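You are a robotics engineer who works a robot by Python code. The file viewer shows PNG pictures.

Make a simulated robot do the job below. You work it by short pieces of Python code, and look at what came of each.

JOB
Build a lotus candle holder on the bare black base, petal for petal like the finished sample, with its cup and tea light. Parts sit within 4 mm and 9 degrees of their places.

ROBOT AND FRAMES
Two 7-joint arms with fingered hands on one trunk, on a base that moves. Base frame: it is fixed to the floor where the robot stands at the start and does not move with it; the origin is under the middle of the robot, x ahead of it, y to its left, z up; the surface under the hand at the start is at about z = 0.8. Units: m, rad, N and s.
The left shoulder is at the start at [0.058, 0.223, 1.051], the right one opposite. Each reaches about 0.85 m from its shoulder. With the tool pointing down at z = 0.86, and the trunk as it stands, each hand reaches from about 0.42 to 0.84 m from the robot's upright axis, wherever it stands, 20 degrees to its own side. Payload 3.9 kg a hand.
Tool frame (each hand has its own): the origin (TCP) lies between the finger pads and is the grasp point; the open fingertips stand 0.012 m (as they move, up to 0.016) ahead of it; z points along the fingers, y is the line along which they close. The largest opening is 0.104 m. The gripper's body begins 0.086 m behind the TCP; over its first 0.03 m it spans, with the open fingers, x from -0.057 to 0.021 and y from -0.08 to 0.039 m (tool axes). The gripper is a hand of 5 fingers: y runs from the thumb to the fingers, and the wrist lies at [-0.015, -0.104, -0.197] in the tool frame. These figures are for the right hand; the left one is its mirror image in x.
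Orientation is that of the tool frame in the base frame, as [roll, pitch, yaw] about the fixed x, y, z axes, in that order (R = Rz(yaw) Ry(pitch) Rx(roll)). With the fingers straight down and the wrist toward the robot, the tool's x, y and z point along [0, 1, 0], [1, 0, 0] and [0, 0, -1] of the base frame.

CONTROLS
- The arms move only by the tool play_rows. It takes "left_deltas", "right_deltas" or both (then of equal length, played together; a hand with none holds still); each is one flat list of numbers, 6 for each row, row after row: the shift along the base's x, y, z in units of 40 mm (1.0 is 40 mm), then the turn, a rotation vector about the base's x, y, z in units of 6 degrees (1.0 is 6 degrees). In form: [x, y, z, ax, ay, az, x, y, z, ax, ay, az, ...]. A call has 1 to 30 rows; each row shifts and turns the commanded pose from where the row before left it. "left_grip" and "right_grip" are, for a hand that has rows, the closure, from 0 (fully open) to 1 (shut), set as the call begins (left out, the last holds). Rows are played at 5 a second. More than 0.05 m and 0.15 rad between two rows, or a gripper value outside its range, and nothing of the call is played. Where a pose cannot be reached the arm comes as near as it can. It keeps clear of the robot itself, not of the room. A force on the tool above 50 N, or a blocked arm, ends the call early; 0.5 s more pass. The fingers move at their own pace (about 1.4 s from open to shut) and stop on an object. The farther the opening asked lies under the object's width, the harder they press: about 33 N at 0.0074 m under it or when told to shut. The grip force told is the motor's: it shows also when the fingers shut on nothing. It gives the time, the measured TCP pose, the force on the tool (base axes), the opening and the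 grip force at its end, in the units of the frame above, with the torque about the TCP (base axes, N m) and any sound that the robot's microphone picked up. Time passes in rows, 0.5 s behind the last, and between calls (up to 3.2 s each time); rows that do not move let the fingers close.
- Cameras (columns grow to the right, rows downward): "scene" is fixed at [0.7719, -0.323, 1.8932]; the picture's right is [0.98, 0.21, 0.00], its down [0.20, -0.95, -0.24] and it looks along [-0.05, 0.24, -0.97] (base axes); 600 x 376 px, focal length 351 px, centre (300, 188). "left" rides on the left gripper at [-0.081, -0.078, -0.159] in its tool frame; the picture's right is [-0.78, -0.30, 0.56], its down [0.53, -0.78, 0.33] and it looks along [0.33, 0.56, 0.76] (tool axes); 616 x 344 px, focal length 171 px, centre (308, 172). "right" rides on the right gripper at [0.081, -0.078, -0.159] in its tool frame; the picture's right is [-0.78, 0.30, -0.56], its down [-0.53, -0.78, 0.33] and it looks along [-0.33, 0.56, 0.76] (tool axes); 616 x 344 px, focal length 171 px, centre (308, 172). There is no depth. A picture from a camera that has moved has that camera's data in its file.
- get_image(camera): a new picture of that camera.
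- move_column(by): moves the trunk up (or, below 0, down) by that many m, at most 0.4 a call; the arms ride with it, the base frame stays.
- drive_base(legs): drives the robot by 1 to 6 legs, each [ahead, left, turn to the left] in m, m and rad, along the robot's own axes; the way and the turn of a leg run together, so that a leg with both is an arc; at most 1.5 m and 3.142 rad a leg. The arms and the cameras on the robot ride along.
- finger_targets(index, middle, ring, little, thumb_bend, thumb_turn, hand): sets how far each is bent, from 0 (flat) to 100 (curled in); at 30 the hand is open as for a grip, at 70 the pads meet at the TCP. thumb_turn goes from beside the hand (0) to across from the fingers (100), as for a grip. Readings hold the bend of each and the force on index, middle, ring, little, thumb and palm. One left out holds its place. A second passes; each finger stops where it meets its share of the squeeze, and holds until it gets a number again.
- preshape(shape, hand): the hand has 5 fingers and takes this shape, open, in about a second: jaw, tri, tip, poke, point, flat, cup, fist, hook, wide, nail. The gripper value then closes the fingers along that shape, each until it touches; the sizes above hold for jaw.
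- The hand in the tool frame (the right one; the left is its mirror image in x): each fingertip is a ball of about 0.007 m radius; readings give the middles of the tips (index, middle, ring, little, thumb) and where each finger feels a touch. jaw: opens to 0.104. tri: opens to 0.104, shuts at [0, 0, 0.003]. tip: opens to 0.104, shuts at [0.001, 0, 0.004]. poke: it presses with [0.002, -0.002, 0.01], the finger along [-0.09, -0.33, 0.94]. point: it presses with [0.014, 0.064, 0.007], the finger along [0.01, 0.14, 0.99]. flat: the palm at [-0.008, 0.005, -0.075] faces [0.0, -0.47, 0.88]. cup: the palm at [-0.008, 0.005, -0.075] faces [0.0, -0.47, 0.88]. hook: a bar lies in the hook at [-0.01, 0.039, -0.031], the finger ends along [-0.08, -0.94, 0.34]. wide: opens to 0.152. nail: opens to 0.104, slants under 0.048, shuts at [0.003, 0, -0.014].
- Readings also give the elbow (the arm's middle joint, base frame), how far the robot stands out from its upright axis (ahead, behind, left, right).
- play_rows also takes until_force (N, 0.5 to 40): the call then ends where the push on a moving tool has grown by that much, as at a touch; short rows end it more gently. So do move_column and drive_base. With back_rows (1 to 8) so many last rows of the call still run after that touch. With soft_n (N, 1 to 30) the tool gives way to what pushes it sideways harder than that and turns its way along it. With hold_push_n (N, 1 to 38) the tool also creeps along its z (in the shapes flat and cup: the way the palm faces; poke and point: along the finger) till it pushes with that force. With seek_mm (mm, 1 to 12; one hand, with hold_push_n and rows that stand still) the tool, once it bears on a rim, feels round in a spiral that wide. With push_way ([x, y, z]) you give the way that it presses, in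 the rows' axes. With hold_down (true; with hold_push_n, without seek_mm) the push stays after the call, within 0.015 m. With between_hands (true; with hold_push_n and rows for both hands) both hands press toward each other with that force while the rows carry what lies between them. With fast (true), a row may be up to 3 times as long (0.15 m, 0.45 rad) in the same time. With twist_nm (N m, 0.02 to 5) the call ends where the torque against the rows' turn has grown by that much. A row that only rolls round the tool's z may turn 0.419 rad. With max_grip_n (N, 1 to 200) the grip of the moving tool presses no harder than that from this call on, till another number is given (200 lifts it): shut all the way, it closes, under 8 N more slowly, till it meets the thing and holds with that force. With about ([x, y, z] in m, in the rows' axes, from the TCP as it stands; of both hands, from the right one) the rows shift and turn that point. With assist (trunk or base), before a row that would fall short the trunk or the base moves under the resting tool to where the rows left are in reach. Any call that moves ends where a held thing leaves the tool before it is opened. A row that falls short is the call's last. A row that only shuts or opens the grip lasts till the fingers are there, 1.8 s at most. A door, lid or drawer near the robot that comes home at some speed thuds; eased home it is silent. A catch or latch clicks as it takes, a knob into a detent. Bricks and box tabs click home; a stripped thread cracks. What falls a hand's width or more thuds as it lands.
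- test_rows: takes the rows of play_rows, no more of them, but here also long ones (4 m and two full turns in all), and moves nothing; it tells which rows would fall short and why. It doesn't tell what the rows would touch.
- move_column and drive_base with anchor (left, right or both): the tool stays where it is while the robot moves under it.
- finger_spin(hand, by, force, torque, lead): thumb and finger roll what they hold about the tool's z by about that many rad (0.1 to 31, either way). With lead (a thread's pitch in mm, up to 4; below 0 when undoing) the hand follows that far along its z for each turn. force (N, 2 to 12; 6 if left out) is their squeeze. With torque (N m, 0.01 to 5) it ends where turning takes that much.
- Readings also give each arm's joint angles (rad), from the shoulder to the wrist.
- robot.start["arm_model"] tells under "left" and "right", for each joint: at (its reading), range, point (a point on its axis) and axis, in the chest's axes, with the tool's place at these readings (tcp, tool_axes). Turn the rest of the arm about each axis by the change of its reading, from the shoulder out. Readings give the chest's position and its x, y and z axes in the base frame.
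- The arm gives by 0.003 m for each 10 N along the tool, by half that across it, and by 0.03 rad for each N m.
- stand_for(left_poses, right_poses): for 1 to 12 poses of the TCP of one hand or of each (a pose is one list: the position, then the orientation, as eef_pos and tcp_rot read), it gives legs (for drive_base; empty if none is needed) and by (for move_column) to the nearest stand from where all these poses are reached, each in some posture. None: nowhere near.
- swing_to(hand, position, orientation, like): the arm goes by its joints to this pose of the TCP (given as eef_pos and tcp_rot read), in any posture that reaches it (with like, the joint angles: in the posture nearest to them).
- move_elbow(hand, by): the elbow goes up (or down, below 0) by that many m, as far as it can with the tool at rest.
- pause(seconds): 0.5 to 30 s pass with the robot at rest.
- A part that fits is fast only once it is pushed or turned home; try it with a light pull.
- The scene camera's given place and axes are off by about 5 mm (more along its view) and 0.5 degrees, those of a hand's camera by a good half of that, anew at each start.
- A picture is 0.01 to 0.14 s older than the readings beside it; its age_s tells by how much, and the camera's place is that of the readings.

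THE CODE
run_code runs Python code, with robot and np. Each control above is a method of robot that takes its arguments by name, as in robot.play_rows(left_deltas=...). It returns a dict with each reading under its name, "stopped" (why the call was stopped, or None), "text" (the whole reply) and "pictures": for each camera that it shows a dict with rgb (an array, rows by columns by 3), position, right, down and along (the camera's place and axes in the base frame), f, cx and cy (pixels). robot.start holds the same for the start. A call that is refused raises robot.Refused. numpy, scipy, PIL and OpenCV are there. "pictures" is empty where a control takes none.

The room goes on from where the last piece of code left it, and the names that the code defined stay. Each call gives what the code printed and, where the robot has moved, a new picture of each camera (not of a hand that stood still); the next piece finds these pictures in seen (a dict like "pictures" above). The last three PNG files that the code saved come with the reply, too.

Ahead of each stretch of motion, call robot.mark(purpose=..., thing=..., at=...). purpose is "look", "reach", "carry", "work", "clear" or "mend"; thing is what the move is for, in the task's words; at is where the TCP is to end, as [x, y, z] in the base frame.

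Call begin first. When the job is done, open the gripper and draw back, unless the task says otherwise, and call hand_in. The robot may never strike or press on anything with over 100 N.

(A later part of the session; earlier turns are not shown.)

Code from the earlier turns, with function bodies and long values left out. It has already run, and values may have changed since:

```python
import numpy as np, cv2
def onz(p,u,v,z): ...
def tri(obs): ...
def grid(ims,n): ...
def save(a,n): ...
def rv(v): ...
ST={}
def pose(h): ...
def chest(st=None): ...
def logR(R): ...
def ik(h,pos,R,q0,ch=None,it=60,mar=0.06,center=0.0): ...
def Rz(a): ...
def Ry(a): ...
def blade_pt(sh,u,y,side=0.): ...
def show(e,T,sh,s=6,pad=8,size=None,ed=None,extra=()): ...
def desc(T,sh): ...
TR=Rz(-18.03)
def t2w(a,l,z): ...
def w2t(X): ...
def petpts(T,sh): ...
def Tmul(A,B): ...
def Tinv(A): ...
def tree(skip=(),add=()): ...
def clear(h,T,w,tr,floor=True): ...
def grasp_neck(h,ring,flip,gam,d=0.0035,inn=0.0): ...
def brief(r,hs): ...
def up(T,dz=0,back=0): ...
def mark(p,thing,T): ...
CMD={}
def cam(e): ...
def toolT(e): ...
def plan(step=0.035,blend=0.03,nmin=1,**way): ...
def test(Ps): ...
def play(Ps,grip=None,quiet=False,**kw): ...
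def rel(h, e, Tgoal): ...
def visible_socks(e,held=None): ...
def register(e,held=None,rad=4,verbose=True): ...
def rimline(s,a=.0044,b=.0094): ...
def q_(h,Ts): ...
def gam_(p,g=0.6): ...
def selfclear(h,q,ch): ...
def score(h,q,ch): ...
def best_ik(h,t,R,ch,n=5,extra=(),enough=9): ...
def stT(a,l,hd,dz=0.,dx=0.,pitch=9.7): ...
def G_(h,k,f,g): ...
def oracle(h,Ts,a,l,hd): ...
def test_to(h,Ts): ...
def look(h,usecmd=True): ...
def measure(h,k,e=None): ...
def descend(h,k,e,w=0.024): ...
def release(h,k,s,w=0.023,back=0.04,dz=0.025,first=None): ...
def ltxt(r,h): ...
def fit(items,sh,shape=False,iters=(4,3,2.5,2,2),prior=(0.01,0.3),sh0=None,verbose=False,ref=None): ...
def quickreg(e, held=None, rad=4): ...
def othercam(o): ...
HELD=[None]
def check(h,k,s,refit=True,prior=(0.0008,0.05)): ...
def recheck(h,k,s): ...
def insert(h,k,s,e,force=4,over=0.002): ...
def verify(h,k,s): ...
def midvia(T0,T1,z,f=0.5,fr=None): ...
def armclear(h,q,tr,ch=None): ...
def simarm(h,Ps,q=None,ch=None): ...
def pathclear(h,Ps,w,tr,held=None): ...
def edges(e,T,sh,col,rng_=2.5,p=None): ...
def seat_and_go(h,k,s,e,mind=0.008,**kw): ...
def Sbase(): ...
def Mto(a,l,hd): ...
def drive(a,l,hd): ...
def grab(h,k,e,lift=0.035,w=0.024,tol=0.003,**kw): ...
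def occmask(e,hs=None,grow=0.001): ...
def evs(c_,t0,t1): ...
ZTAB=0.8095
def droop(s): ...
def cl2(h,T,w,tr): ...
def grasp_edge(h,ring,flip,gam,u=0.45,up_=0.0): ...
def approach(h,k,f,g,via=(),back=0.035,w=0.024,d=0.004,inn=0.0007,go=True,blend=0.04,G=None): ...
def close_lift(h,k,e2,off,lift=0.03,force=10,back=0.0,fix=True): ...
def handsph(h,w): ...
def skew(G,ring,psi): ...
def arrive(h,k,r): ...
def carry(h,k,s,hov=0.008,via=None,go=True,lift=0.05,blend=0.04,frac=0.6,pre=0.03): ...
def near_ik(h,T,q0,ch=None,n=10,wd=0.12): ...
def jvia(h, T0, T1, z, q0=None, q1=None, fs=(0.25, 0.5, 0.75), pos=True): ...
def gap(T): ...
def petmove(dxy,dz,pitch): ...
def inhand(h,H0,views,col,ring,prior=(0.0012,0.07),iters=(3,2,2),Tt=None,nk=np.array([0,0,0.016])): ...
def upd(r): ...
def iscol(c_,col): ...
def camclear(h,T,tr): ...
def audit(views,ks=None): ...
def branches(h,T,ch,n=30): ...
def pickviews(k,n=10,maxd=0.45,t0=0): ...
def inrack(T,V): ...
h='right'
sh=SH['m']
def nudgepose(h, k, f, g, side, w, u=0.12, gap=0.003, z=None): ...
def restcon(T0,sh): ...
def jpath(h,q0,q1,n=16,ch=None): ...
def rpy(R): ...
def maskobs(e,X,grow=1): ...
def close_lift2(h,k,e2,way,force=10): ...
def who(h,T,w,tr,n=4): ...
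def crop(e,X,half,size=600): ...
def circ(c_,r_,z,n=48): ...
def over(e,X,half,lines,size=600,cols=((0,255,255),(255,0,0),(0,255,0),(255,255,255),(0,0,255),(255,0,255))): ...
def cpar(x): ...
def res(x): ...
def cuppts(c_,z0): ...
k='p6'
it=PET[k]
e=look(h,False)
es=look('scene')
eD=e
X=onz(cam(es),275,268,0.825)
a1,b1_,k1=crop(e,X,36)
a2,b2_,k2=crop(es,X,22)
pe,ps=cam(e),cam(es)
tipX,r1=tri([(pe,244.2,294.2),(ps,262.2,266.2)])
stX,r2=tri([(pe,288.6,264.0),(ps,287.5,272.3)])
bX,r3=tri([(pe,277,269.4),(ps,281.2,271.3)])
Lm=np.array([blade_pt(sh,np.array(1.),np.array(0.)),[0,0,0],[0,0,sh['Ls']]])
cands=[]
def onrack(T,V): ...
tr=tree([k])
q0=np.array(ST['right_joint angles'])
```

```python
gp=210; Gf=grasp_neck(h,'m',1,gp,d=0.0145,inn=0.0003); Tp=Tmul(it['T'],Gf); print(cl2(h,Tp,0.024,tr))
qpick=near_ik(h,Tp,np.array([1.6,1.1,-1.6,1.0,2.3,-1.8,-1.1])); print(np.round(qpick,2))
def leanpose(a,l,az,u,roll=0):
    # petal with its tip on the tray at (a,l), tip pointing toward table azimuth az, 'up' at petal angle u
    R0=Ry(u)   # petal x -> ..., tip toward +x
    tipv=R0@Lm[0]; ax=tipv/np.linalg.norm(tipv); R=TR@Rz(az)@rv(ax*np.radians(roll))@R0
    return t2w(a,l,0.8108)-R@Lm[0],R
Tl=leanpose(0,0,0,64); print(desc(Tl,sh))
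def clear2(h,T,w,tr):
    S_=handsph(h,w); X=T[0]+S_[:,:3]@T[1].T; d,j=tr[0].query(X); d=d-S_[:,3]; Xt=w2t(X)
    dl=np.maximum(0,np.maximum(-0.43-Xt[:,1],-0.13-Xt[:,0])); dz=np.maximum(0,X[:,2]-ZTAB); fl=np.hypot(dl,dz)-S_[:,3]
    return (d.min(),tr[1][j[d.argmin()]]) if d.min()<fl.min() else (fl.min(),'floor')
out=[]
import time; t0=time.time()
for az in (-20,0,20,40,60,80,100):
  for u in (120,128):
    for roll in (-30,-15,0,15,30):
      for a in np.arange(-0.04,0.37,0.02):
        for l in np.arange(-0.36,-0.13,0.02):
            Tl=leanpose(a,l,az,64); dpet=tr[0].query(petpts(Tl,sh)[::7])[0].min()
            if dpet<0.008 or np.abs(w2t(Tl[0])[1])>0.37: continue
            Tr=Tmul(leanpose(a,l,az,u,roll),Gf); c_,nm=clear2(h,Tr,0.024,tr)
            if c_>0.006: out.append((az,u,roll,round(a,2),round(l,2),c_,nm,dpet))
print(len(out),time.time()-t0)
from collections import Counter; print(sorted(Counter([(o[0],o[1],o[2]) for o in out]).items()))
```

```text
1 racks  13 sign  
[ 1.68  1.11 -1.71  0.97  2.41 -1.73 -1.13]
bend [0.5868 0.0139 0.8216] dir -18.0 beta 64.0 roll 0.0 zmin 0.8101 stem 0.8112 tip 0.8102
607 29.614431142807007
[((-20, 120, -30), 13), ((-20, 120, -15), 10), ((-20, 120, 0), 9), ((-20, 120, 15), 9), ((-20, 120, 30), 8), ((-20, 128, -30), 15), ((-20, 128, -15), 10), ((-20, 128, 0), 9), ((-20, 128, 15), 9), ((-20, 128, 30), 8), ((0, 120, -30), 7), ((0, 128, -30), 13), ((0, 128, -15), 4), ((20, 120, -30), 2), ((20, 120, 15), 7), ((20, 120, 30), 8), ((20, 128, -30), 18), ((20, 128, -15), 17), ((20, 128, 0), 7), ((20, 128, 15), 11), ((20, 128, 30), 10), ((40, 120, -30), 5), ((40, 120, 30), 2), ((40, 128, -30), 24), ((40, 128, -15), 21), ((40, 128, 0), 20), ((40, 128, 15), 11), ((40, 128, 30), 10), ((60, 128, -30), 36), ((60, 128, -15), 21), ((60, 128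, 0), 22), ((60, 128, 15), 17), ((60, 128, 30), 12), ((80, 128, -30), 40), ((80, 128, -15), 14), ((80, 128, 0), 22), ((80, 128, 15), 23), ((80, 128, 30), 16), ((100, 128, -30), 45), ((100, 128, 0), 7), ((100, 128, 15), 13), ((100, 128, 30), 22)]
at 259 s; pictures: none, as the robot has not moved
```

```python
t0=time.time(); res_=[]; ch=chest(); Gn=grasp_neck(h,'m',1,40,d=0.004,inn=-0.0005); cache={}
qm30=np.array([1.62,0.58,-1.49,2.22,0.61,-1.89,0.79])
for az,u,roll,a,l,c_,nm,dpet in out:
    key=(az,a,l)
    if key not in cache:
        Tg=Tmul(leanpose(a,l,az,64),Gn); cg=clear(h,Tg,0.03,tr)[0]; qg=None
        if cg>0.005:
            qg,er=ik(h,Tg[0],Tg[1],qpick,ch,it=30,center=0.15); qg=qg if er<1e-3 else None
        cache[key]=(cg,qg)
    cg,qg=cache[key]
    if qg is None: continue
    Tr=Tmul(leanpose(a,l,az,u,roll),Gf); best=None
    for s0 in (np.array([1.57,0.97,-1.43,2.2,0.95,-0.85,-0.3]),np.array([1.7,1.3,-1.6,2.0,0.3,-0.3,0.3]),qpick):
        q,er=ik(h,Tr[0],Tr[1],s0,ch,it=30,center=0.15)
        if er<1e-3 and (best is None or np.linalg.norm(q-qpick)<np.linalg.norm(best-qpick)): best=q
    if best is None: continue
    res_.append((az,u,roll,a,l,c_,nm,dpet,cg,score(h,qg,ch),score(h,best,ch),armclear(h,best,tr),np.linalg.norm(best-qpick),best,qg))
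print(len(res_),time.time()-t0)
res_.sort(key=lambda r_:r_[12])
for r_ in [r_ for r_ in res_ if r_[11]>0.01 and r_[10]>0.1 and r_[9]>0.1][:60]: print(r_[:3],'%.2f %.2f'%r_[3:5],'cl %.0f %s pet %.0f regr %.0f sc %.2f %.2f arm %.0f dq %.1f'%(r_[5]*1000,r_[6],r_[7]*1000,r_[8]*1000,r_[9],r_[10],r_[11]*1000,r_[12]),np.round(r_[13],1).tolist(),np.round(r_[14][3:],1).tolist())
```

```text
85 12.91649866104126
(0, 128, -30) 0.26 -0.34 cl 21 walls pet 23 regr 11 sc 0.41 0.28 arm 60 dq 2.5 [2.5, 2.1, -2.3, 1.8, 2.2, -0.7, -2.7] [1.0, 2.3, -1.6, -1.1]
(0, 128, -30) 0.28 -0.34 cl 21 walls pet 20 regr 11 sc 0.35 0.24 arm 68 dq 2.5 [2.6, 2.1, -2.3, 1.8, 2.3, -0.7, -2.8] [0.9, 2.3, -1.7, -1.2]
(-20, 128, -30) 0.26 -0.36 cl 25 walls pet 21 regr 9 sc 0.50 0.45 arm 72 dq 2.5 [1.7, 2.0, -1.9, 2.1, 1.4, 0.0, -1.6] [1.2, 2.4, -1.3, -0.9]
(-20, 128, -30) 0.28 -0.34 cl 15 floor pet 21 regr 8 sc 0.53 0.48 arm 62 dq 2.6 [2.0, 1.9, -2.1, 2.0, 1.0, -0.1, -1.3] [1.1, 2.3, -1.3, -0.8]
(0, 128, -15) 0.28 -0.34 cl 19 walls pet 20 regr 11 sc 0.35 0.20 arm 52 dq 2.6 [2.5, 2.2, -2.3, 1.9, 2.1, -0.4, -2.5] [0.9, 2.3, -1.7, -1.2]
(0, 128, -15) 0.26 -0.34 cl 19 walls pet 23 regr 11 sc 0.41 0.18 arm 54 dq 2.6 [2.5, 2.2, -2.3, 2.0, 2.0, -0.4, -2.5] [1.0, 2.3, -1.6, -1.1]
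(-20, 128, -30) 0.26 -0.34 cl 15 floor pet 27 regr 13 sc 0.52 0.42 arm 62 dq 2.7 [2.0, 2.0, -2.1, 2.1, 0.9, -0.1, -1.2] [1.3, 2.3, -1.3, -0.8]
(-20, 120, -30) 0.26 -0.36 cl 11 walls pet 21 regr 9 sc 0.50 0.34 arm 50 dq 2.8 [2.1, 2.1, -2.2, 2.1, 0.8, -0.1, -1.3] [1.2, 2.4, -1.3, -0.9]
(40, 128, 0) 0.02 -0.26 cl 6 floor pet 10 regr 11 sc 0.49 0.12 arm 62 dq 3.6 [1.0, 2.2, -1.8, 2.4, 0.7, 0.8, -1.2] [2.0, 2.2, -1.5, -1.1]
(40, 128, 0) 0.02 -0.28 cl 16 walls pet 10 regr 11 sc 0.46 0.16 arm 62 dq 3.7 [0.9, 2.2, -1.8, 2.4, 0.7, 0.9, -1.2] [2.0, 2.2, -1.5, -1.2]
(20, 128, -15) 0.02 -0.32 cl 17 walls pet 8 regr 7 sc 0.46 0.11 arm 76 dq 3.8 [0.8, 2.3, -1.8, 2.4, 0.8, 0.9, -1.4] [2.1, 2.3, -1.4, -1.0]
(20, 120, -30) 0.02 -0.28 cl 10 walls pet 8 regr 7 sc 0.43 0.13 arm 70 dq 3.8 [0.7, 2.2, -1.7, 2.4, 0.7, 0.9, -1.6] [2.1, 2.3, -1.3, -0.9]
(40, 128, 0) 0.02 -0.30 cl 14 walls pet 10 regr 11 sc 0.43 0.20 arm 62 dq 3.8 [0.8, 2.2, -1.8, 2.3, 0.7, 1.0, -1.2] [2.0, 2.2, -1.6, -1.2]
(40, 120, -30) 0.02 -0.24 cl 14 floor pet 10 regr 11 sc 0.51 0.31 arm 65 dq 4.1 [1.6, 2.1, -2.0, 2.2, -0.2, 1.0, -0.6] [2.0, 2.2, -1.5, -1.1]
(20, 128, -30) 0.02 -0.28 cl 27 walls pet 8 regr 7 sc 0.43 0.12 arm 89 dq 4.1 [1.6, 2.3, -2.0, 2.4, -0.2, 0.7, -0.4] [2.1, 2.3, -1.3, -0.9]
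(20, 128, -30) 0.02 -0.30 cl 22 walls pet 8 regr 7 sc 0.44 0.17 arm 93 dq 4.1 [1.5, 2.4, -1.9, 2.3, -0.2, 0.8, -0.4] [2.1, 2.3, -1.3, -1.0]
(20, 128, -30) 0.02 -0.32 cl 17 walls pet 8 regr 7 sc 0.46 0.16 arm 93 dq 4.1 [1.5, 2.4, -1.9, 2.3, -0.2, 0.9, -0.5] [2.1, 2.3, -1.4, -1.0]
(40, 120, -30) 0.02 -0.26 cl 9 walls pet 10 regr 11 sc 0.49 0.35 arm 70 dq 4.2 [1.6, 2.1, -1.9, 2.2, -0.2, 1.0, -0.6] [2.0, 2.2, -1.5, -1.1]
(40, 128, -15) 0.02 -0.28 cl 18 walls pet 10 regr 11 sc 0.46 0.26 arm 76 dq 4.2 [1.7, 2.3, -2.0, 2.2, -0.2, 0.9, -0.3] [2.0, 2.2, -1.5, -1.2]
(40, 128, -15) 0.02 -0.30 cl 16 walls pet 10 regr 11 sc 0.43 0.23 arm 76 dq 4.3 [1.7, 2.3, -2.0, 2.2, -0.2, 1.0, -0.3] [2.0, 2.2, -1.6, -1.2]
(60, 128, -30) 0.12 -0.22 cl 9 w3 pet 10 regr 9 sc 0.15 0.56 arm 60 dq 4.3 [1.5, 1.6, -1.6, 1.6, -0.2, 1.4, -0.4] [1.4, 2.2, -1.9, -1.5]
(80, 128, -30) 0.00 -0.26 cl 12 floor pet 16 regr 10 sc 0.15 0.34 arm 62 dq 4.6 [1.4, 1.7, -1.6, 1.8, -0.4, 1.7, -0.5] [2.0, 2.1, -1.9, -1.5]
(80, 128, -30) 0.00 -0.28 cl 14 walls pet 16 regr 10 sc 0.13 0.29 arm 71 dq 4.6 [1.4, 1.7, -1.6, 1.8, -0.4, 1.7, -0.5] [2.0, 2.1, -1.9, -1.5]
at 259 s; pictures: none, as the robot has not moved
```

```python
Gf=grasp_neck(h,'m',1,gp,d=0.0155,inn=0.0006); Tp=Tmul(it['T'],Gf); print(cl2(h,Tp,0.024,tr))
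T0=CMD[h]; Tpre=up(Tp,0.035); print('turn',np.degrees(np.linalg.norm(logR(Tpre[1]@T0[1].T))))
Ps=plan(blend=0.04,right=[midvia(T0,Tpre,0.93,0.7,0.75),up(Tp,0.06),Tpre]); tx=test(Ps); print(len(Ps[h]),tx); print(pathclear(h,Ps[h],0.026,tree()))
qs=simarm(h,Ps[h]); print(np.round(qs[-1][0],2))
def simfrom(Tstart,q,way,step=0.03,blend=0.04):
    old=CMD[h]; CMD[h]=Tstart; P_=plan(step=step,blend=blend,right=way); CMD[h]=old; return P_[h],simarm(h,P_[h],q)
for az,u,roll,a,l in [(-12,124,-20,0.255,-0.345),(0,126,-20,0.255,-0.335),(-5,124,-25,0.255,-0.34),(-12,124,-30,0.255,-0.345)]:
    Tr=Tmul(leanpose(a,l,az,u,roll),Gf); T1=up(Tp,0.035)
    way=[midvia(T1,Tr,0.91,0.4,0.3),midvia(T1,Tr,0.92,0.8,0.8),up(Tr,0.015),Tr]
    P_,Q_=simfrom(T1,qs[-1][0],way); Hh=Tinv(Gf)
    print((az,u,roll),len(P_),'turn %.0f'%np.degrees(np.linalg.norm(logR(Tr[1]@T1[1].T))),'hand',[round(clear2(h,T,0.013,tr)[0]*1000) for T in P_],clear2(h,Tr,0.024,tr),'lie',round(tr[0].query(petpts(leanpose(a,l,az,64),sh))[0].min()*1000))
    print('   petal z',[round((petpts(Tmul(T,Hh),sh)[:,2].min()-0.81)*1000) for T in P_],'pet',[round(tr[0].query(petpts(Tmul(T,Hh),sh))[0].min()*1000) for T in P_])
    print('   q',[np.round(q,1).tolist() for q,_ in Q_[3::4]],np.round(Q_[-1][0],2),'maxerr %.1f'%(max(er for q,er in Q_)*1000),'maxstep %.2f'%max(np.abs(a_[0]-b_[0]).max() for a_,b_ in zip(Q_[1:],Q_[:-1])),'arm %.0f'%(min(armclear(h,q,tr) for q,_ in Q_)*1000))
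```

```text
2 racks  13 sign  
turn 59.919707666493224
12 every row is in reach
hand 79 74 69 64 62 61 62 62 62 49 31 25 (p6)
  arm min 112 end 112 q [1.42, 1.09, -1.1, 0.98, 2.14, -1.91, -0.96] elbow z 1.008
[ 1.42  1.09 -1.1   0.98  2.14 -1.91 -0.96]
(-12, 124, -20) 24 turn 117 hand [34, 40, 50, 57, 64, 71, 77, 80, 79, 78, 77, 76, 75, 74, 74, 74, 73, 71, 52, 36, 26, 15, 3, 0] (np.float64(-0.000463566967068358), 'floor') lie 17
   petal z [49, 52, 54, 56, 57, 57, 56, 54, 50, 46, 43, 40, 38, 37, 36, 35, 36, 34, 30, 25, 20, 17, 6, 1] pet [38, 41, 43, 45, 47, 47, 46, 43, 39, 36, 32, 30, 30, 34, 39, 46, 46, 44, 41, 38, 34, 31, 30, 30]
   q [[1.4, 1.3, -1.1, 1.3, 2.1, -1.7, -1.0], [1.4, 1.5, -1.0, 1.6, 2.0, -1.5, -1.1], [1.4, 1.7, -1.1, 1.9, 1.9, -1.1, -1.2], [1.3, 1.9, -1.2, 2.1, 1.7, -0.6, -1.3], [1.6, 2.0, -1.7, 2.2, 1.0, -0.1, -1.0], [2.2, 2.1, -2.3, 2.1, 0.6, -0.0, -1.0]] [ 2.17  2.09 -2.25  2.12  0.57 -0.04 -0.99] maxerr 0.2 maxstep 0.32 arm 46
(0, 126, -20) 23 turn 116 hand [34, 41, 51, 58, 66, 73, 79, 79, 79, 78, 77, 76, 75, 74, 74, 74, 73, 70, 62, 52, 36, 23, 17] (np.float64(0.017272441580272038), np.str_('walls')) lie 17
   petal z [49, 52, 55, 56, 57, 57, 56, 53, 49, 45, 42, 39, 37, 36, 35, 35, 34, 31, 26, 21, 17, 6, 1] pet [38, 41, 44, 46, 47, 48, 46, 42, 38, 34, 31, 30, 32, 37, 44, 52, 50, 48, 44, 40, 33, 31, 31]
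   q [[1.4, 1.3, -1.0, 1.2, 2.1, -1.7, -1.0], [1.4, 1.5, -1.0, 1.5, 2.0, -1.5, -1.2], [1.3, 1.7, -1.1, 1.8, 2.1, -1.0, -1.5], [1.4, 1.9, -1.3, 2.0, 2.2, -0.6, -1.8], [1.9, 2.0, -1.9, 2.0, 2.5, -0.3, -2.7]] [ 2.22  2.09 -2.22  1.97  2.55 -0.35 -2.95] maxerr 0.1 maxstep 0.23 arm 73
(-5, 124, -25) 24 turn 117 hand [34, 41, 50, 57, 64, 71, 77, 80, 80, 79, 78, 77, 76, 76, 75, 75, 75, 73, 70, 62, 49, 34, 21, 16] (np.float64(0.015606648660802067), np.str_('walls')) lie 17
   petal z [49, 52, 54, 56, 57, 57, 56, 54, 50, 46, 43, 40, 38, 37, 36, 35, 35, 34, 30, 25, 20, 16, 6, 1] pet [38, 41, 44, 46, 47, 47, 46, 43, 39, 35, 32, 30, 31, 34, 40, 47, 48, 47, 45, 42, 39, 33, 31, 31]
   q [[1.4, 1.2, -1.1, 1.2, 2.1, -1.8, -1.0], [1.4, 1.5, -1.0, 1.5, 2.0, -1.5, -1.2], [1.3, 1.7, -1.1, 1.8, 2.0, -1.1, -1.4], [1.4, 1.9, -1.2, 2.0, 2.1, -0.6, -1.7], [1.7, 2.0, -1.7, 2.1, 2.3, -0.3, -2.4], [2.2, 2.1, -2.2, 2.0, 2.5, -0.3, -2.9]] [ 2.22  2.11 -2.22  1.99  2.46 -0.32 -2.92] maxerr 0.2 maxstep 0.23 arm 71
(-12, 124, -30) 23 turn 116 hand [34, 41, 51, 58, 66, 73, 79, 80, 80, 78, 77, 76, 75, 75, 75, 74, 73, 70, 63, 53, 38, 24, 18] (np.float64(0.018469842546727122), np.str_('walls')) lie 17
   petal z [49, 52, 54, 56, 57, 58, 56, 54, 49, 46, 42, 40, 38, 37, 36, 36, 35, 31, 26, 21, 17, 6, 1] pet [38, 41, 44, 46, 47, 48, 46, 43, 38, 35, 31, 31, 33, 38, 44, 46, 44, 42, 39, 36, 33, 31, 31]
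   q [[1.4, 1.3, -1.1, 1.2, 2.1, -1.7, -1.0], [1.4, 1.5, -1.0, 1.5, 2.0, -1.5, -1.2], [1.4, 1.7, -1.1, 1.8, 2.0, -1.1, -1.4], [1.4, 1.9, -1.3, 2.0, 2.0, -0.6, -1.7], [1.8, 2.0, -1.8, 2.1, 2.2, -0.2, -2.4]] [ 2.15  2.08 -2.17  2.03  2.29 -0.24 -2.74] maxerr 0.2 maxstep 0.25 arm 70
at 259 s; pictures: scene
```

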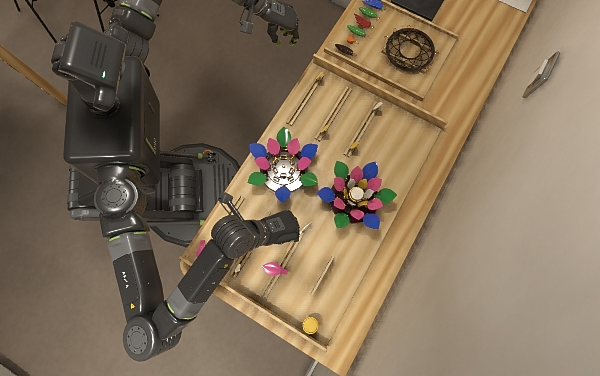

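```python
for az,u,roll,a,l in [(0,127,-30,0.255,-0.335),(5,127,-30,0.255,-0.33),(10,127,-30,0.255,-0.325),(5,127,-20,0.255,-0.33),(15,127,-25,0.255,-0.32),(0,125,-35,0.255,-0.335)]:
    Tr=Tmul(leanpose(a,l,az,u,roll),Gf); T1=up(Tp,0.035)
    way=[midvia(T1,Tr,0.91,0.4,0.3),midvia(T1,Tr,0.92,0.8,0.8),up(Tr,0.015),Tr]
    P_,Q_=simfrom(T1,qs[-1][0],way); Hh=Tinv(Gf); Tg=Tmul(leanpose(a,l,az,64),Gn); qg=near_ik(h,Tg,qpick,n=3)
    print((az,u,roll),len(P_),'hand',[round(clear2(h,T,0.013,tr)[0]*1000) for T in P_[-6:]],clear2(h,Tr,0.024,tr)[1],'lie',round(tr[0].query(petpts(leanpose(a,l,az,64),sh))[0].min()*1000),'regrasp',cl2(h,Tg,0.024,tr),np.round(qg,1))
    print('   q',np.round(Q_[-1][0],2),'maxerr %.1f'%(max(er for q,er in Q_)*1000),'maxstep %.2f'%max(np.abs(a_[0]-b_[0]).max() for a_,b_ in zip(Q_[1:],Q_[:-1])),'arm %.0f'%(min(armclear(h,q,tr) for q,_ in Q_)*1000),'cam',np.round(w2t(Tr[0]+Tr[1]@[.085,-.085,-.169]),3))
```

```text
(0, 127, -30) 23 hand [70, 65, 54, 40, 27, 21] walls lie 17 regrasp  25 racks  11 sign   [ 1.6  1.3 -1.6  1.1  2.4 -1.5 -1.1]
   q [ 2.16  2.02 -2.14  1.86  2.59 -0.57 -3.  ] maxerr 0.1 maxstep 0.23 arm 91 cam [ 0.106 -0.502  0.843]
(5, 127, -30) 23 hand [70, 65, 54, 39, 26, 20] walls lie 17 regrasp  24 racks   6 sign   [ 1.6  1.3 -1.6  1.   2.4 -1.6 -1.2]
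   q [ 2.28  2.02 -2.2   1.79  2.55 -0.71 -3.  ] maxerr 0.1 maxstep 0.41 arm 91 cam [ 0.121 -0.51   0.843]
(10, 127, -30) 24 hand [69, 64, 52, 37, 24, 19] walls lie 17 regrasp  23 racks   3 sign   [ 1.7  1.2 -1.7  1.   2.4 -1.7 -1.3]
   q [ 1.64  1.87 -1.7   1.75  2.86 -0.72 -3.  ] maxerr 49.8 maxstep 0.20 arm 114 cam [ 0.137 -0.516  0.843]
(5, 127, -20) 23 hand [69, 64, 52, 38, 25, 19] walls lie 17 regrasp  24 racks   6 sign   [ 1.5  1.3 -1.4  1.   2.3 -1.6 -1.2]
   q [ 2.23  2.06 -2.21  1.9   2.61 -0.48 -3.  ] maxerr 0.1 maxstep 0.23 arm 79 cam [ 0.095 -0.489  0.832]
(15, 127, -25) 24 hand [69, 63, 51, 36, 24, 18] walls lie 18 regrasp  23 racks   2 sign   [ 1.5  1.2 -1.5  0.9  2.2 -1.8 -1.3]
   q [ 1.78  1.87 -1.81  1.73  2.86 -0.75 -3.  ] maxerr 49.2 maxstep 0.21 arm 114 cam [ 0.139 -0.513  0.837]
(0, 125, -35) 24 hand [71, 64, 51, 36, 23, 18] walls lie 17 regrasp  25 racks  11 sign   [ 1.7  1.3 -1.7  1.1  2.4 -1.5 -1.1]
   q [ 2.27  2.04 -2.18  1.82  2.5  -0.69 -3.  ] maxerr 0.1 maxstep 0.37 arm 92 cam [ 0.118 -0.512  0.845]
at 259 s; pictures: none, as the robot has not moved
```

```python
it['G']=Gf; it['nk']=Gf[0]+0.003*Gf[1][:,2]
mark('mend','pink petal',Tp); r=play(Ps,grip={h:0.026}); e=look(h); quickreg(e); it['views']=list(it['views'])+[e]; e=measure(h,k,e)
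Tp=Tmul(it['T'],it['G']); print(cl2(h,Tp,0.024,tree([k])))
```

```text
right t 262.3 stop: None pos [0.7232, -0.3168, 0.866] F [-0.2, 0.4, -0.3] w 0.0269 gf 0.0 ff [0.0, 0.1, 0.1, 0.0, 0.0, 0.0] q [1.429, 1.101, -1.103, 0.995, 2.149, -1.915, -0.956]
    right joints allow a turn about the tool's z of: [3.316, -0.175]
   err mm [ 1.3 -0.3 -1.7] deg [-0.18  0.26 -0.09]
 was bend [ 0.7062 -0.3157  0.8236] dir -3.7 beta -117.5 roll -0.9 zmin 0.8222 stem 0.8318 tip 0.8335
 now bend [ 0.7075 -0.3158  0.8242] dir -1.0 beta -124.3 roll -0.7 zmin 0.8208 stem 0.8346 tip 0.8271 [70, 55, 55] [0.2 0.2 0.6]
  3 racks  19 racks
at 262 s; pictures: scene, right, a.png
```

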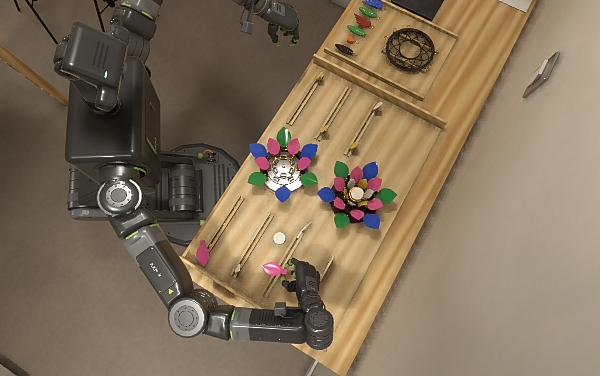

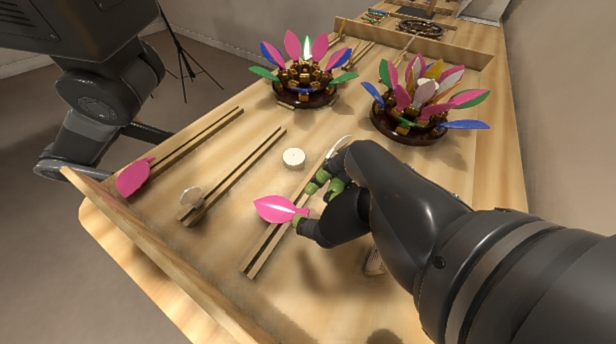

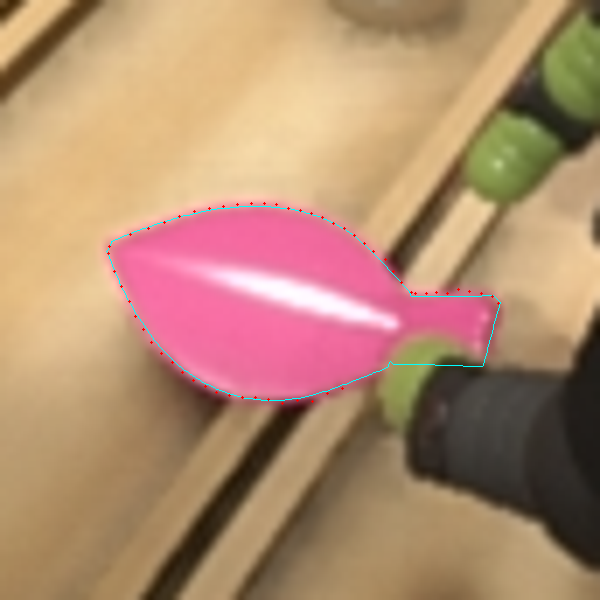

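```python
eN=e; es2=look('scene'); old=it['views'][:2]
for nm,vs,ref in(('new',[eN,es2],eN),('old',old,old[0]),('all',old+[eN,es2],eN),('hands',[old[0],eN],eN)):
    x_=dict(T=it['T'],col='pink',views=vs,con=onrack); fit([x_],sh,iters=(3,2,2),ref=ref); print(nm,desc(x_['T'],sh),x_['n'],'%.2f'%x_['rms'],np.round(x_['sd']*1000,1),x_['off'].tolist())
ims=[show(v,it['T'],sh,size=450,pad=8,ed=edges(v,it['T'],sh,'pink')) for v in old+[eN,es2]]
save(grid(ims,2),'a.png')
```

```text
new bend [ 0.7067 -0.3169  0.8264] dir -3.8 beta -130.1 roll -1.4 zmin 0.8196 stem 0.8385 tip 0.8233 [56, 57] 0.79 [ 0.3  0.3  0.8 29.2 19.6 15.1] [[-0.0, 0.01, 0.42], [0.23, -0.5, -0.19]]
old bend [ 0.7065 -0.3157  0.8235] dir -3.2 beta -118.9 roll -0.5 zmin 0.8220 stem 0.8322 tip 0.8320 [70, 56] 0.71 [ 0.3  0.3  0.6 21.  16.9  8.2] [[0.0, 0.0, 0.19], [0.1, -0.23, -0.23]]
all bend [ 0.7073 -0.3157  0.8239] dir -1.1 beta -124.3 roll -1.0 zmin 0.8204 stem 0.8343 tip 0.8268 [70, 55, 55, 58] 0.84 [ 0.2  0.2  0.5 18.4  9.2  5.5] [[-0.08, 0.09, 0.03], [-0.06, -0.5, -0.13], [-0.0, 0.02, 0.24], [0.02, -0.42, -0.23]]
hands bend [ 0.7075 -0.3159  0.8243] dir -1.0 beta -124.1 roll -0.9 zmin 0.8210 stem 0.8347 tip 0.8275 [70, 56] 0.69 [ 0.2  0.2  0.6 18.3  9.2  5.5] [[-0.37, -0.04, 0.01], [-0.0, 0.0, 0.19]]
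at 262 s; pictures: a.png
```

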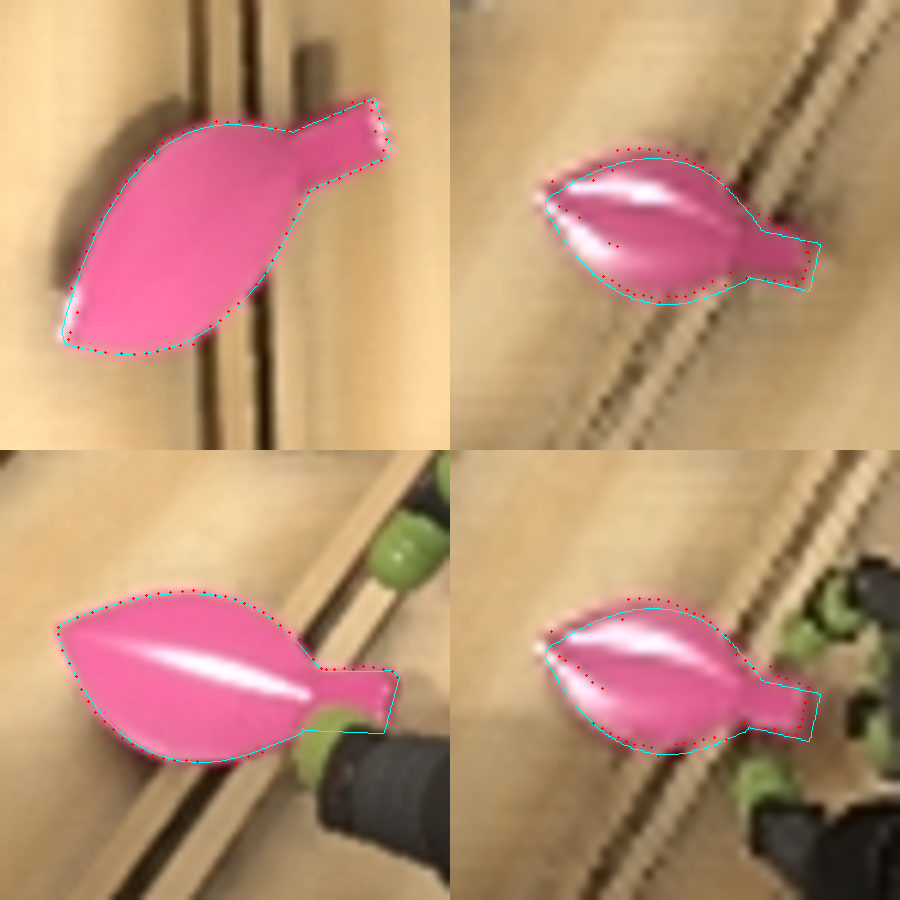

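```python
Xs=it['T'][0]+it['T'][1]@[0,0,0.01]
ims=[]
for v in (eD,eN):
    a,box,k_=crop(v,Xs,15,750); print(box,k_); ims.append(a)
save(np.hstack(ims),'a.png'); print(eN.get('d'),eN.get('reg'),w2t(cam(eD)['position']),w2t(cam(eN)['position']))
```

```text
[268 251 298 281] 25.0
[286 198 316 228] 25.0
[ 0.0002 -0.0004 -0.0002  0.0009  0.0002  0.0003] False [-0.0116 -0.1963  1.1056] [ 0.2079 -0.3415  1.0462]
at 262 s; pictures: a.png
```

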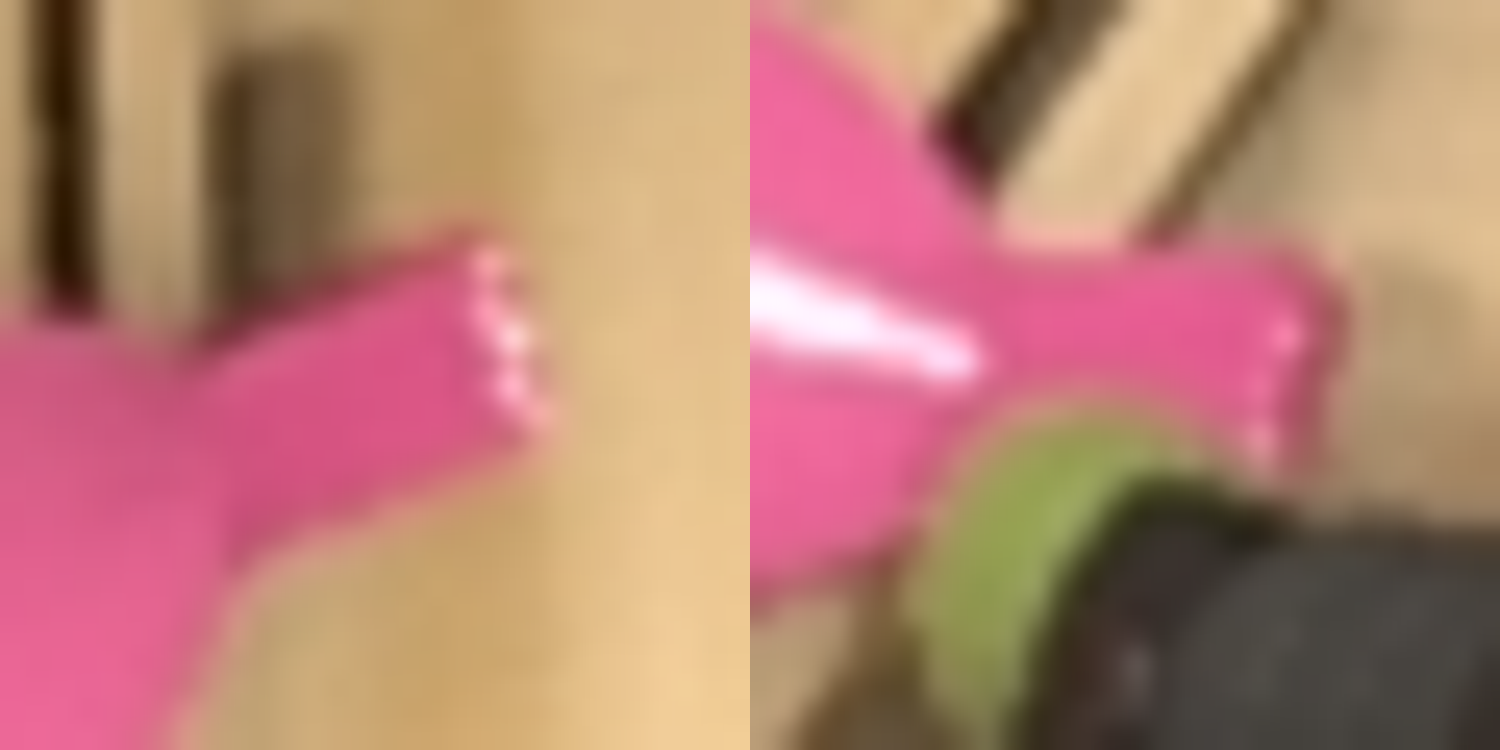

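```python
f1=lambda u,v:(cam(eD),268+u/25,251+v/25); f2=lambda u,v:(cam(eN),286+u/25,198+v/25)
for nm,a_,b_ in(('end mid',(510,340),(527,385)),('corner',(485,240),(550,262)),('neck corner',(185,365),(245,250))):
    X,r_=tri([f1(*a_),f2(*b_)]); print(nm,np.round(w2t(X),4),r_,'in petal',np.round(it['T'][1].T@(X-it['T'][0])*1000,1))
print('tip',w2t(it['T'][0]+it['T'][1]@Lm[0]))
# rack edges as a check of both camera poses
rl=lambda a_,z:np.array([t2w(a_,l_,z) for l_ in np.linspace(-0.366,-0.2,5)])
save(np.hstack([over(v,Xs,30,[rl(0.1395,0.821),rl(0.1605,0.821),rl(0.1475,0.821),rl(0.1525,0.821)],750) for v in(eD,eN)]),'a.png')
```

```text
end mid [ 0.174  -0.2714  0.8357] [array([-0.1,  0.1]), array([ 0.1, -0.1])] in petal [ 0.4 -0.1  0.8]
corner [ 0.1718 -0.2649  0.8362] [array([-0.2,  0.4]), array([ 0.4, -0.2])] in petal [1.  6.7 0.7]
neck corner [ 0.1551 -0.2696  0.8247] [array([-0.,  0.]), array([ 0., -0.])] in petal [ 1.2  7.2 21.5]
tip [ 0.1019 -0.2934  0.8265]
at 262 s; pictures: a.png
```

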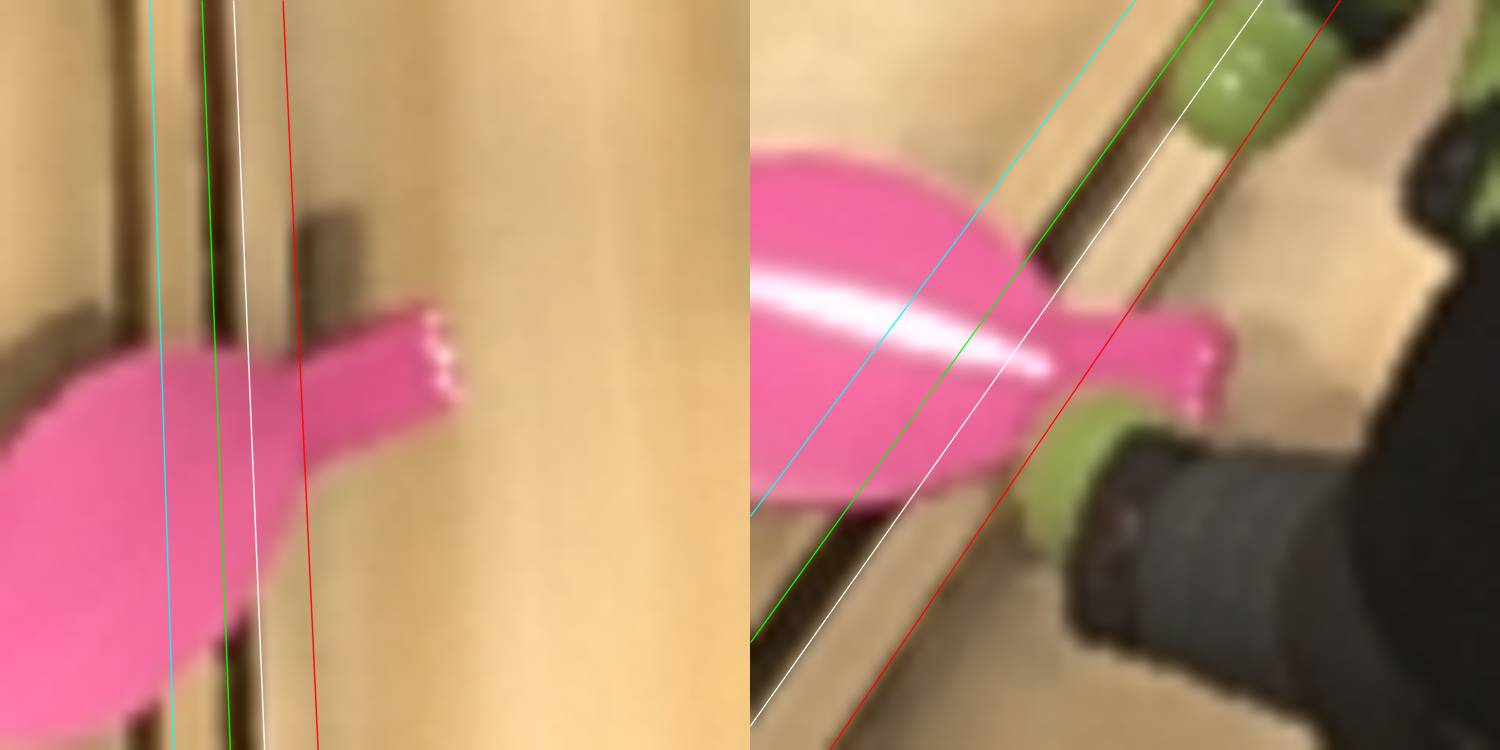

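```python
gp=204; Gf=grasp_neck(h,'m',1,gp,d=0.0135,inn=0.001); it['G']=Gf; it['nk']=Gf[0]+0.003*Gf[1][:,2]; Tp=Tmul(it['T'],Gf); print(cl2(h,Tp,0.026,tree([k])))
CMD[h]=toolT(eN); Ps=plan(step=0.012,right=[up(Tp,0.015),Tp]); print(test(Ps))
r=play(Ps,until_force=5,quiet=True); brief(r,[h])
e2=look(h,not r['stopped']); es=look('scene'); it['views']=list(it['views'])+[e2]; Tb=it['T']
fit([it],sh,iters=(3,2),ref=e2,prior=(0.002,0.03)); X=Tmul(Tinv(it['T']),toolT(e2)); off=X[0]-it['G'][0]; print(np.round(off*1000,1),desc(it['T'],sh),it['n'],ST.get('right_touch'))
print('ball centres in petal',np.round((X[0]+np.array(ST['right_fingertips'])[[0,4]]@X[1].T)*1000,1))
save(np.hstack([show(e2,it['T'],sh,size=600,pad=10),show(es,it['T'],sh,size=600,pad=10)]),'a.png')
```

```text
2 racks  16 sign  
every row is in reach
right t 264.3 stop: None pos [0.7211, -0.3171, 0.8335] F [0.2, 0.8, 0.6] w 0.0269 gf 0.1 ff [0.0, 0.1, 0.1, 0.1, 0.1, 0.0] q [1.367, 1.084, -1.103, 0.981, 2.126, -1.885, -1.052]
    right joints allow a turn about the tool's z of: [3.491, -0.175]
[ 0.5 -0.9 -0.5] bend [ 0.7074 -0.3161  0.8239] dir -1.1 beta -124.4 roll -1.0 zmin 0.8203 stem 0.8343 tip 0.8266 [69, 54, 55, 70] None
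ball centres in petal [[ -1.2  18.3   7.5]
 [ -0.7 -21.8   7.5]]
at 264 s; pictures: scene, right, a.png
```

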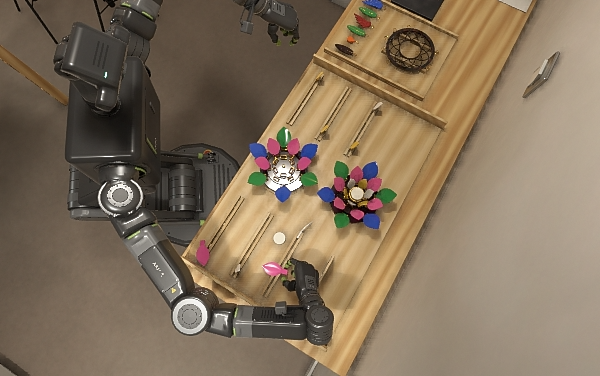

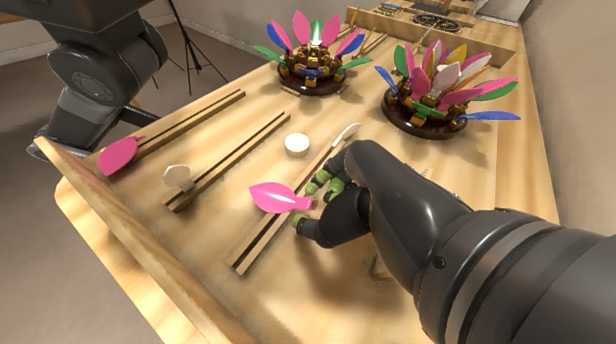

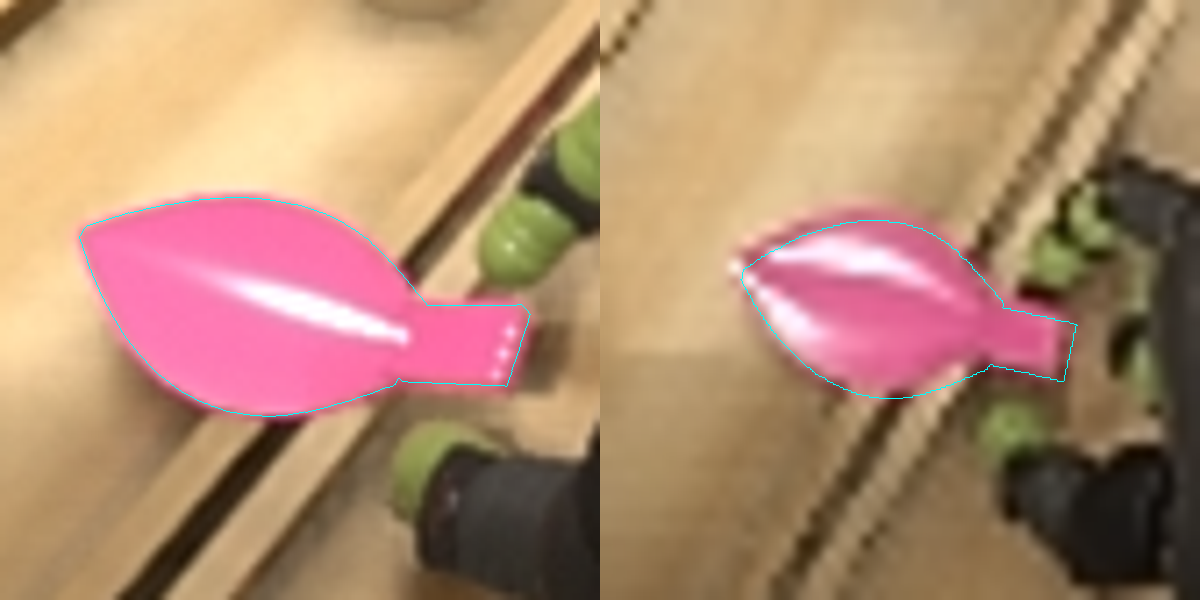

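```python
def pinch(h,e2,force=10):
    Tc=toolT(e2); CMD[h]=Tc
    r=play({h:[Tc]},grip={h:0.0},max_grip_n=force,quiet=True); print(' closed w',r[h+'_width'],'gf',r[h+'_grasp_force'],r[h+'_finger forces'],r[h+'_force'],'touch',r.get(h+'_touch'),'tips',np.array(r[h+'_fingertips'])[[0,4]].tolist()); return r
r=pinch(h,e2); H0=Tmul(Tinv(CMD[h]),it['T'])
e3=look(h); e3['occ']=occmask(e3,grow=-0.001); es=look('scene'); it['H']=inhand(h,H0,[e3,es],'pink','m',nk=it['nk'],Tt=toolT(e3))
T=Tmul(toolT(e3),it['H']); save(np.hstack([show(x_,T,sh,size=600,pad=10) for x_ in(e3,es)]),'a.png')
```

```text
closed w 0.0104 gf 9.9 [8.3, 0.0, 0.0, 0.1, 8.1, 0.1] [-0.2, -0.3, -0.4] touch [[0.0005, 0.0056, 0.0038], None, None, None, [-0.0005, -0.0085, 0.0031]] tips [[0.0015, 0.0104, 0.0042], [0.0007, -0.014, 0.003]]
 in hand: neck [-0.  -0.7  4.2] rot change (petal axes) [ 0.6 -0.8 -1. ] [53, 43] rms 0.77 sd deg [1.1 0.8 1.1] touch in petal [-0.7 -0.8  6.5]
at 266 s; pictures: scene, right, a.png
```

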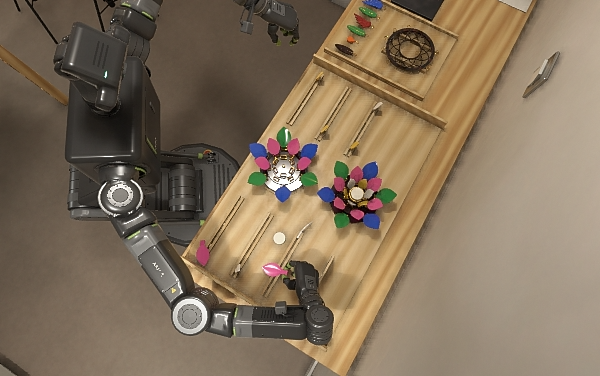

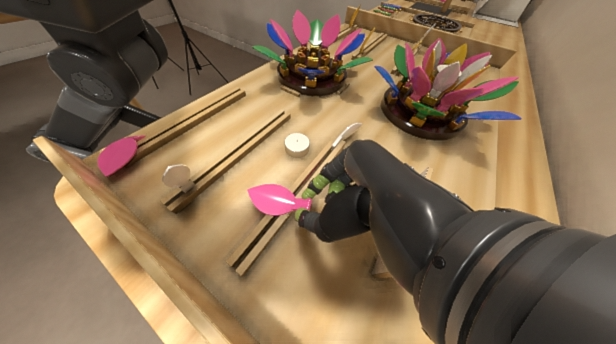

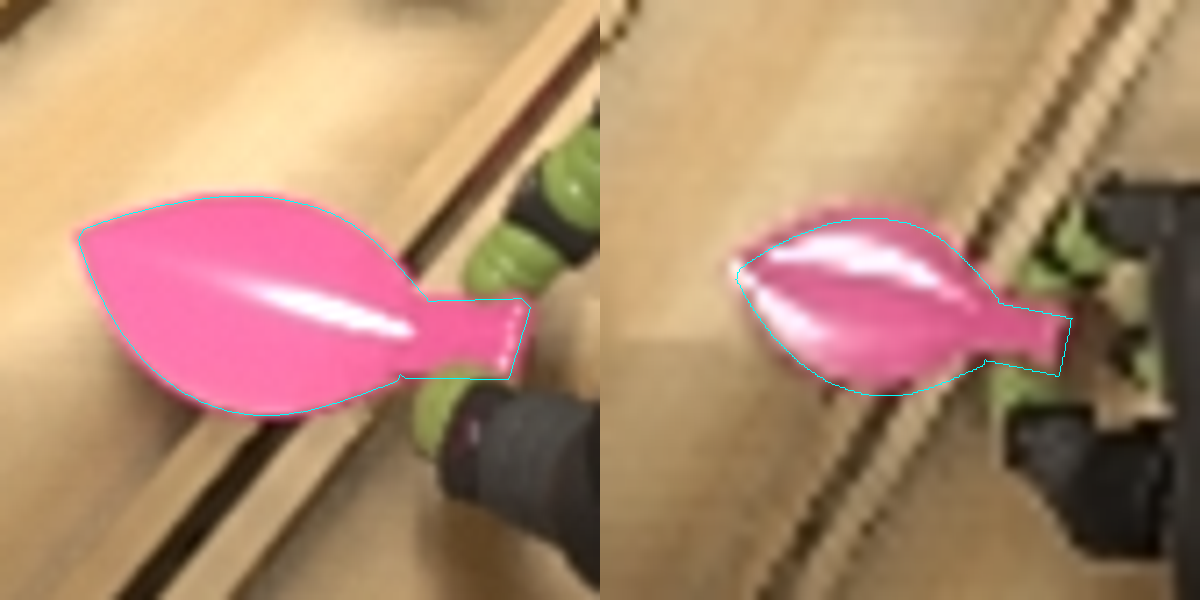

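```python
H=it['H']; tr=tree([k]); T0=CMD[h]; q0=np.array(ST['right_joint angles'])
for az,u,roll,a,l in [(-12,122,-28,0.255,-0.345),(-8,122,-28,0.255,-0.342),(-10,124,-25,0.255,-0.343),(-15,120,-30,0.255,-0.347),(-10,120,-30,0.255,-0.343)]:
    Tr=Tmul(leanpose(a,l,az,u,roll),Tinv(H)); T1=up(T0,0.035)
    way=[T1,midvia(T1,Tr,0.905,0.4,0.3),midvia(T1,Tr,0.915,0.8,0.8),up(Tr,0.02),up(Tr,0.006)]
    Ps=plan(step=0.03,blend=0.03,right=way); P_=Ps[h]; Q_=simarm(h,P_)
    print((az,u,roll),len(P_),'hand',[round(clear2(h,T,0.013,tr)[0]*1000) for T in P_[-6:]+[Tr]],clear2(h,Tr,0.024,tr)[1],'petal z min',min(round((petpts(Tmul(T,H),sh)[:,2].min()-0.81)*1000) for T in P_[:-3]),min(round(tr[0].query(petpts(Tmul(T,H),sh))[0].min()*1000) for T in P_[2:]))
    print('   q',np.round(Q_[-1][0],2),'maxerr %.1f'%(max(er for q,er in Q_)*1000),'maxstep %.2f'%max(np.abs(a_[0]-b_[0]).max() for a_,b_ in zip(Q_[1:],Q_[:-1])),'arm %.0f'%(min(armclear(h,q,tr) for q,_ in Q_)*1000),'cam',np.round(w2t(Tr[0]+Tr[1]@[.085,-.085,-.169]),3),test(Ps)[:200])
```

```text
(-12, 122, -28) 23 hand [69, 66, 55, 49, 36, 31, 25] walls petal z min 20 25
   q [ 1.91  2.02 -1.99  2.08  2.13 -0.16 -2.41] maxerr 0.2 maxstep 0.23 arm 79 cam [ 0.061 -0.468  0.847] every row is in reach
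(-8, 122, -28) 24 hand [70, 66, 58, 48, 35, 30, 24] walls petal z min 19 25
   q [ 1.97  2.03 -2.01  2.03  2.37 -0.27 -2.68] maxerr 0.2 maxstep 0.21 arm 85 cam [ 0.07  -0.478  0.847] every row is in reach
(-10, 124, -25) 23 hand [68, 65, 54, 47, 38, 33, 27] walls petal z min 20 25
   q [ 1.91  2.02 -1.98  2.07  2.16 -0.16 -2.39] maxerr 0.2 maxstep 0.22 arm 81 cam [ 0.061 -0.465  0.849] every row is in reach
(-15, 120, -30) 24 hand [69, 62, 50, 45, 34, 29, 23] walls petal z min 19 25
   q [ 1.85  2.02 -1.97  2.11  1.87 -0.08 -2.17] maxerr 0.1 maxstep 0.25 arm 73 cam [ 0.057 -0.465  0.844] every row is in reach
(-10, 120, -30) 24 hand [70, 66, 57, 45, 33, 27, 21] walls petal z min 19 25
   q [ 1.98  2.04 -2.03  2.05  2.29 -0.24 -2.65] maxerr 0.2 maxstep 0.22 arm 80 cam [ 0.068 -0.478  0.844] every row is in reach
at 266 s; pictures: scene
```

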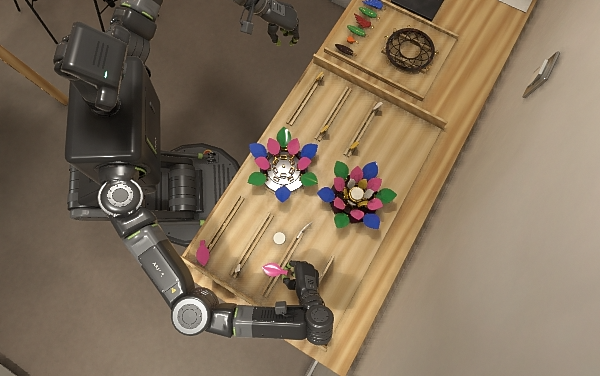

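```python
az,u,roll,a,l=(-12,121,-26,0.255,-0.345)
Tr=Tmul(leanpose(a,l,az,u,roll),Tinv(H)); way=[T1,midvia(T1,Tr,0.905,0.4,0.3),midvia(T1,Tr,0.915,0.8,0.8),up(Tr,0.02),up(Tr,0.006)]
Ps=plan(step=0.03,blend=0.03,right=way); print(test(Ps),[round(clear2(h,T,0.013,tr)[0]*1000) for T in Ps[h]])
mark('mend','pink petal',Tr); r=play(Ps); print(r.get('right_touch'))
e3=look(h); e3['occ']=occmask(e3,grow=-0.001); es=look('scene'); it['H']=inhand(h,H,[e3,es],'pink','m',nk=it['nk'],Tt=toolT(e3))
T=Tmul(toolT(e3),it['H']); print(desc(T,sh)); save(np.hstack([show(x_,T,sh,size=600,pad=10) for x_ in(e3,es)]),'a.png')
```

```text
every row is in reach [11, 31, 41, 48, 55, 61, 68, 73, 77, 78, 77, 76, 75, 74, 73, 73, 72, 72, 69, 59, 47, 42, 30, 26]
right t 272.0 stop: None pos [0.7447, -0.3894, 0.8794] F [-0.1, -0.4, 0.2] w 0.0103 gf 9.7 ff [8.1, 0.0, 0.0, 0.1, 8.1, 0.0] q [1.953, 2.03, -2.054, 2.1, 1.922, -0.099, -2.232]
    right joints allow a turn about the tool's z of: [0.873, 0.0]
   err mm [-0.5  1.8 -0.3] deg [-0.11 -0.09  0.26]
[[0.001, 0.0054, 0.0041], None, None, None, [0.0, -0.0074, 0.0032]]
 in hand: neck [-0.3 -0.9  4.1] rot change (petal axes) [-1.   1.4  0.2] [8, 3] rms 0.34 sd deg [2.3 2.2 2. ] touch in petal [-0.1 -0.1  7.2]
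bend [ 0.7597 -0.3951  0.8703] dir -6.7 beta 125.2 roll -12.6 zmin 0.8150 stem 0.8794 tip 0.8152
at 272 s; pictures: scene, right, a.png
```

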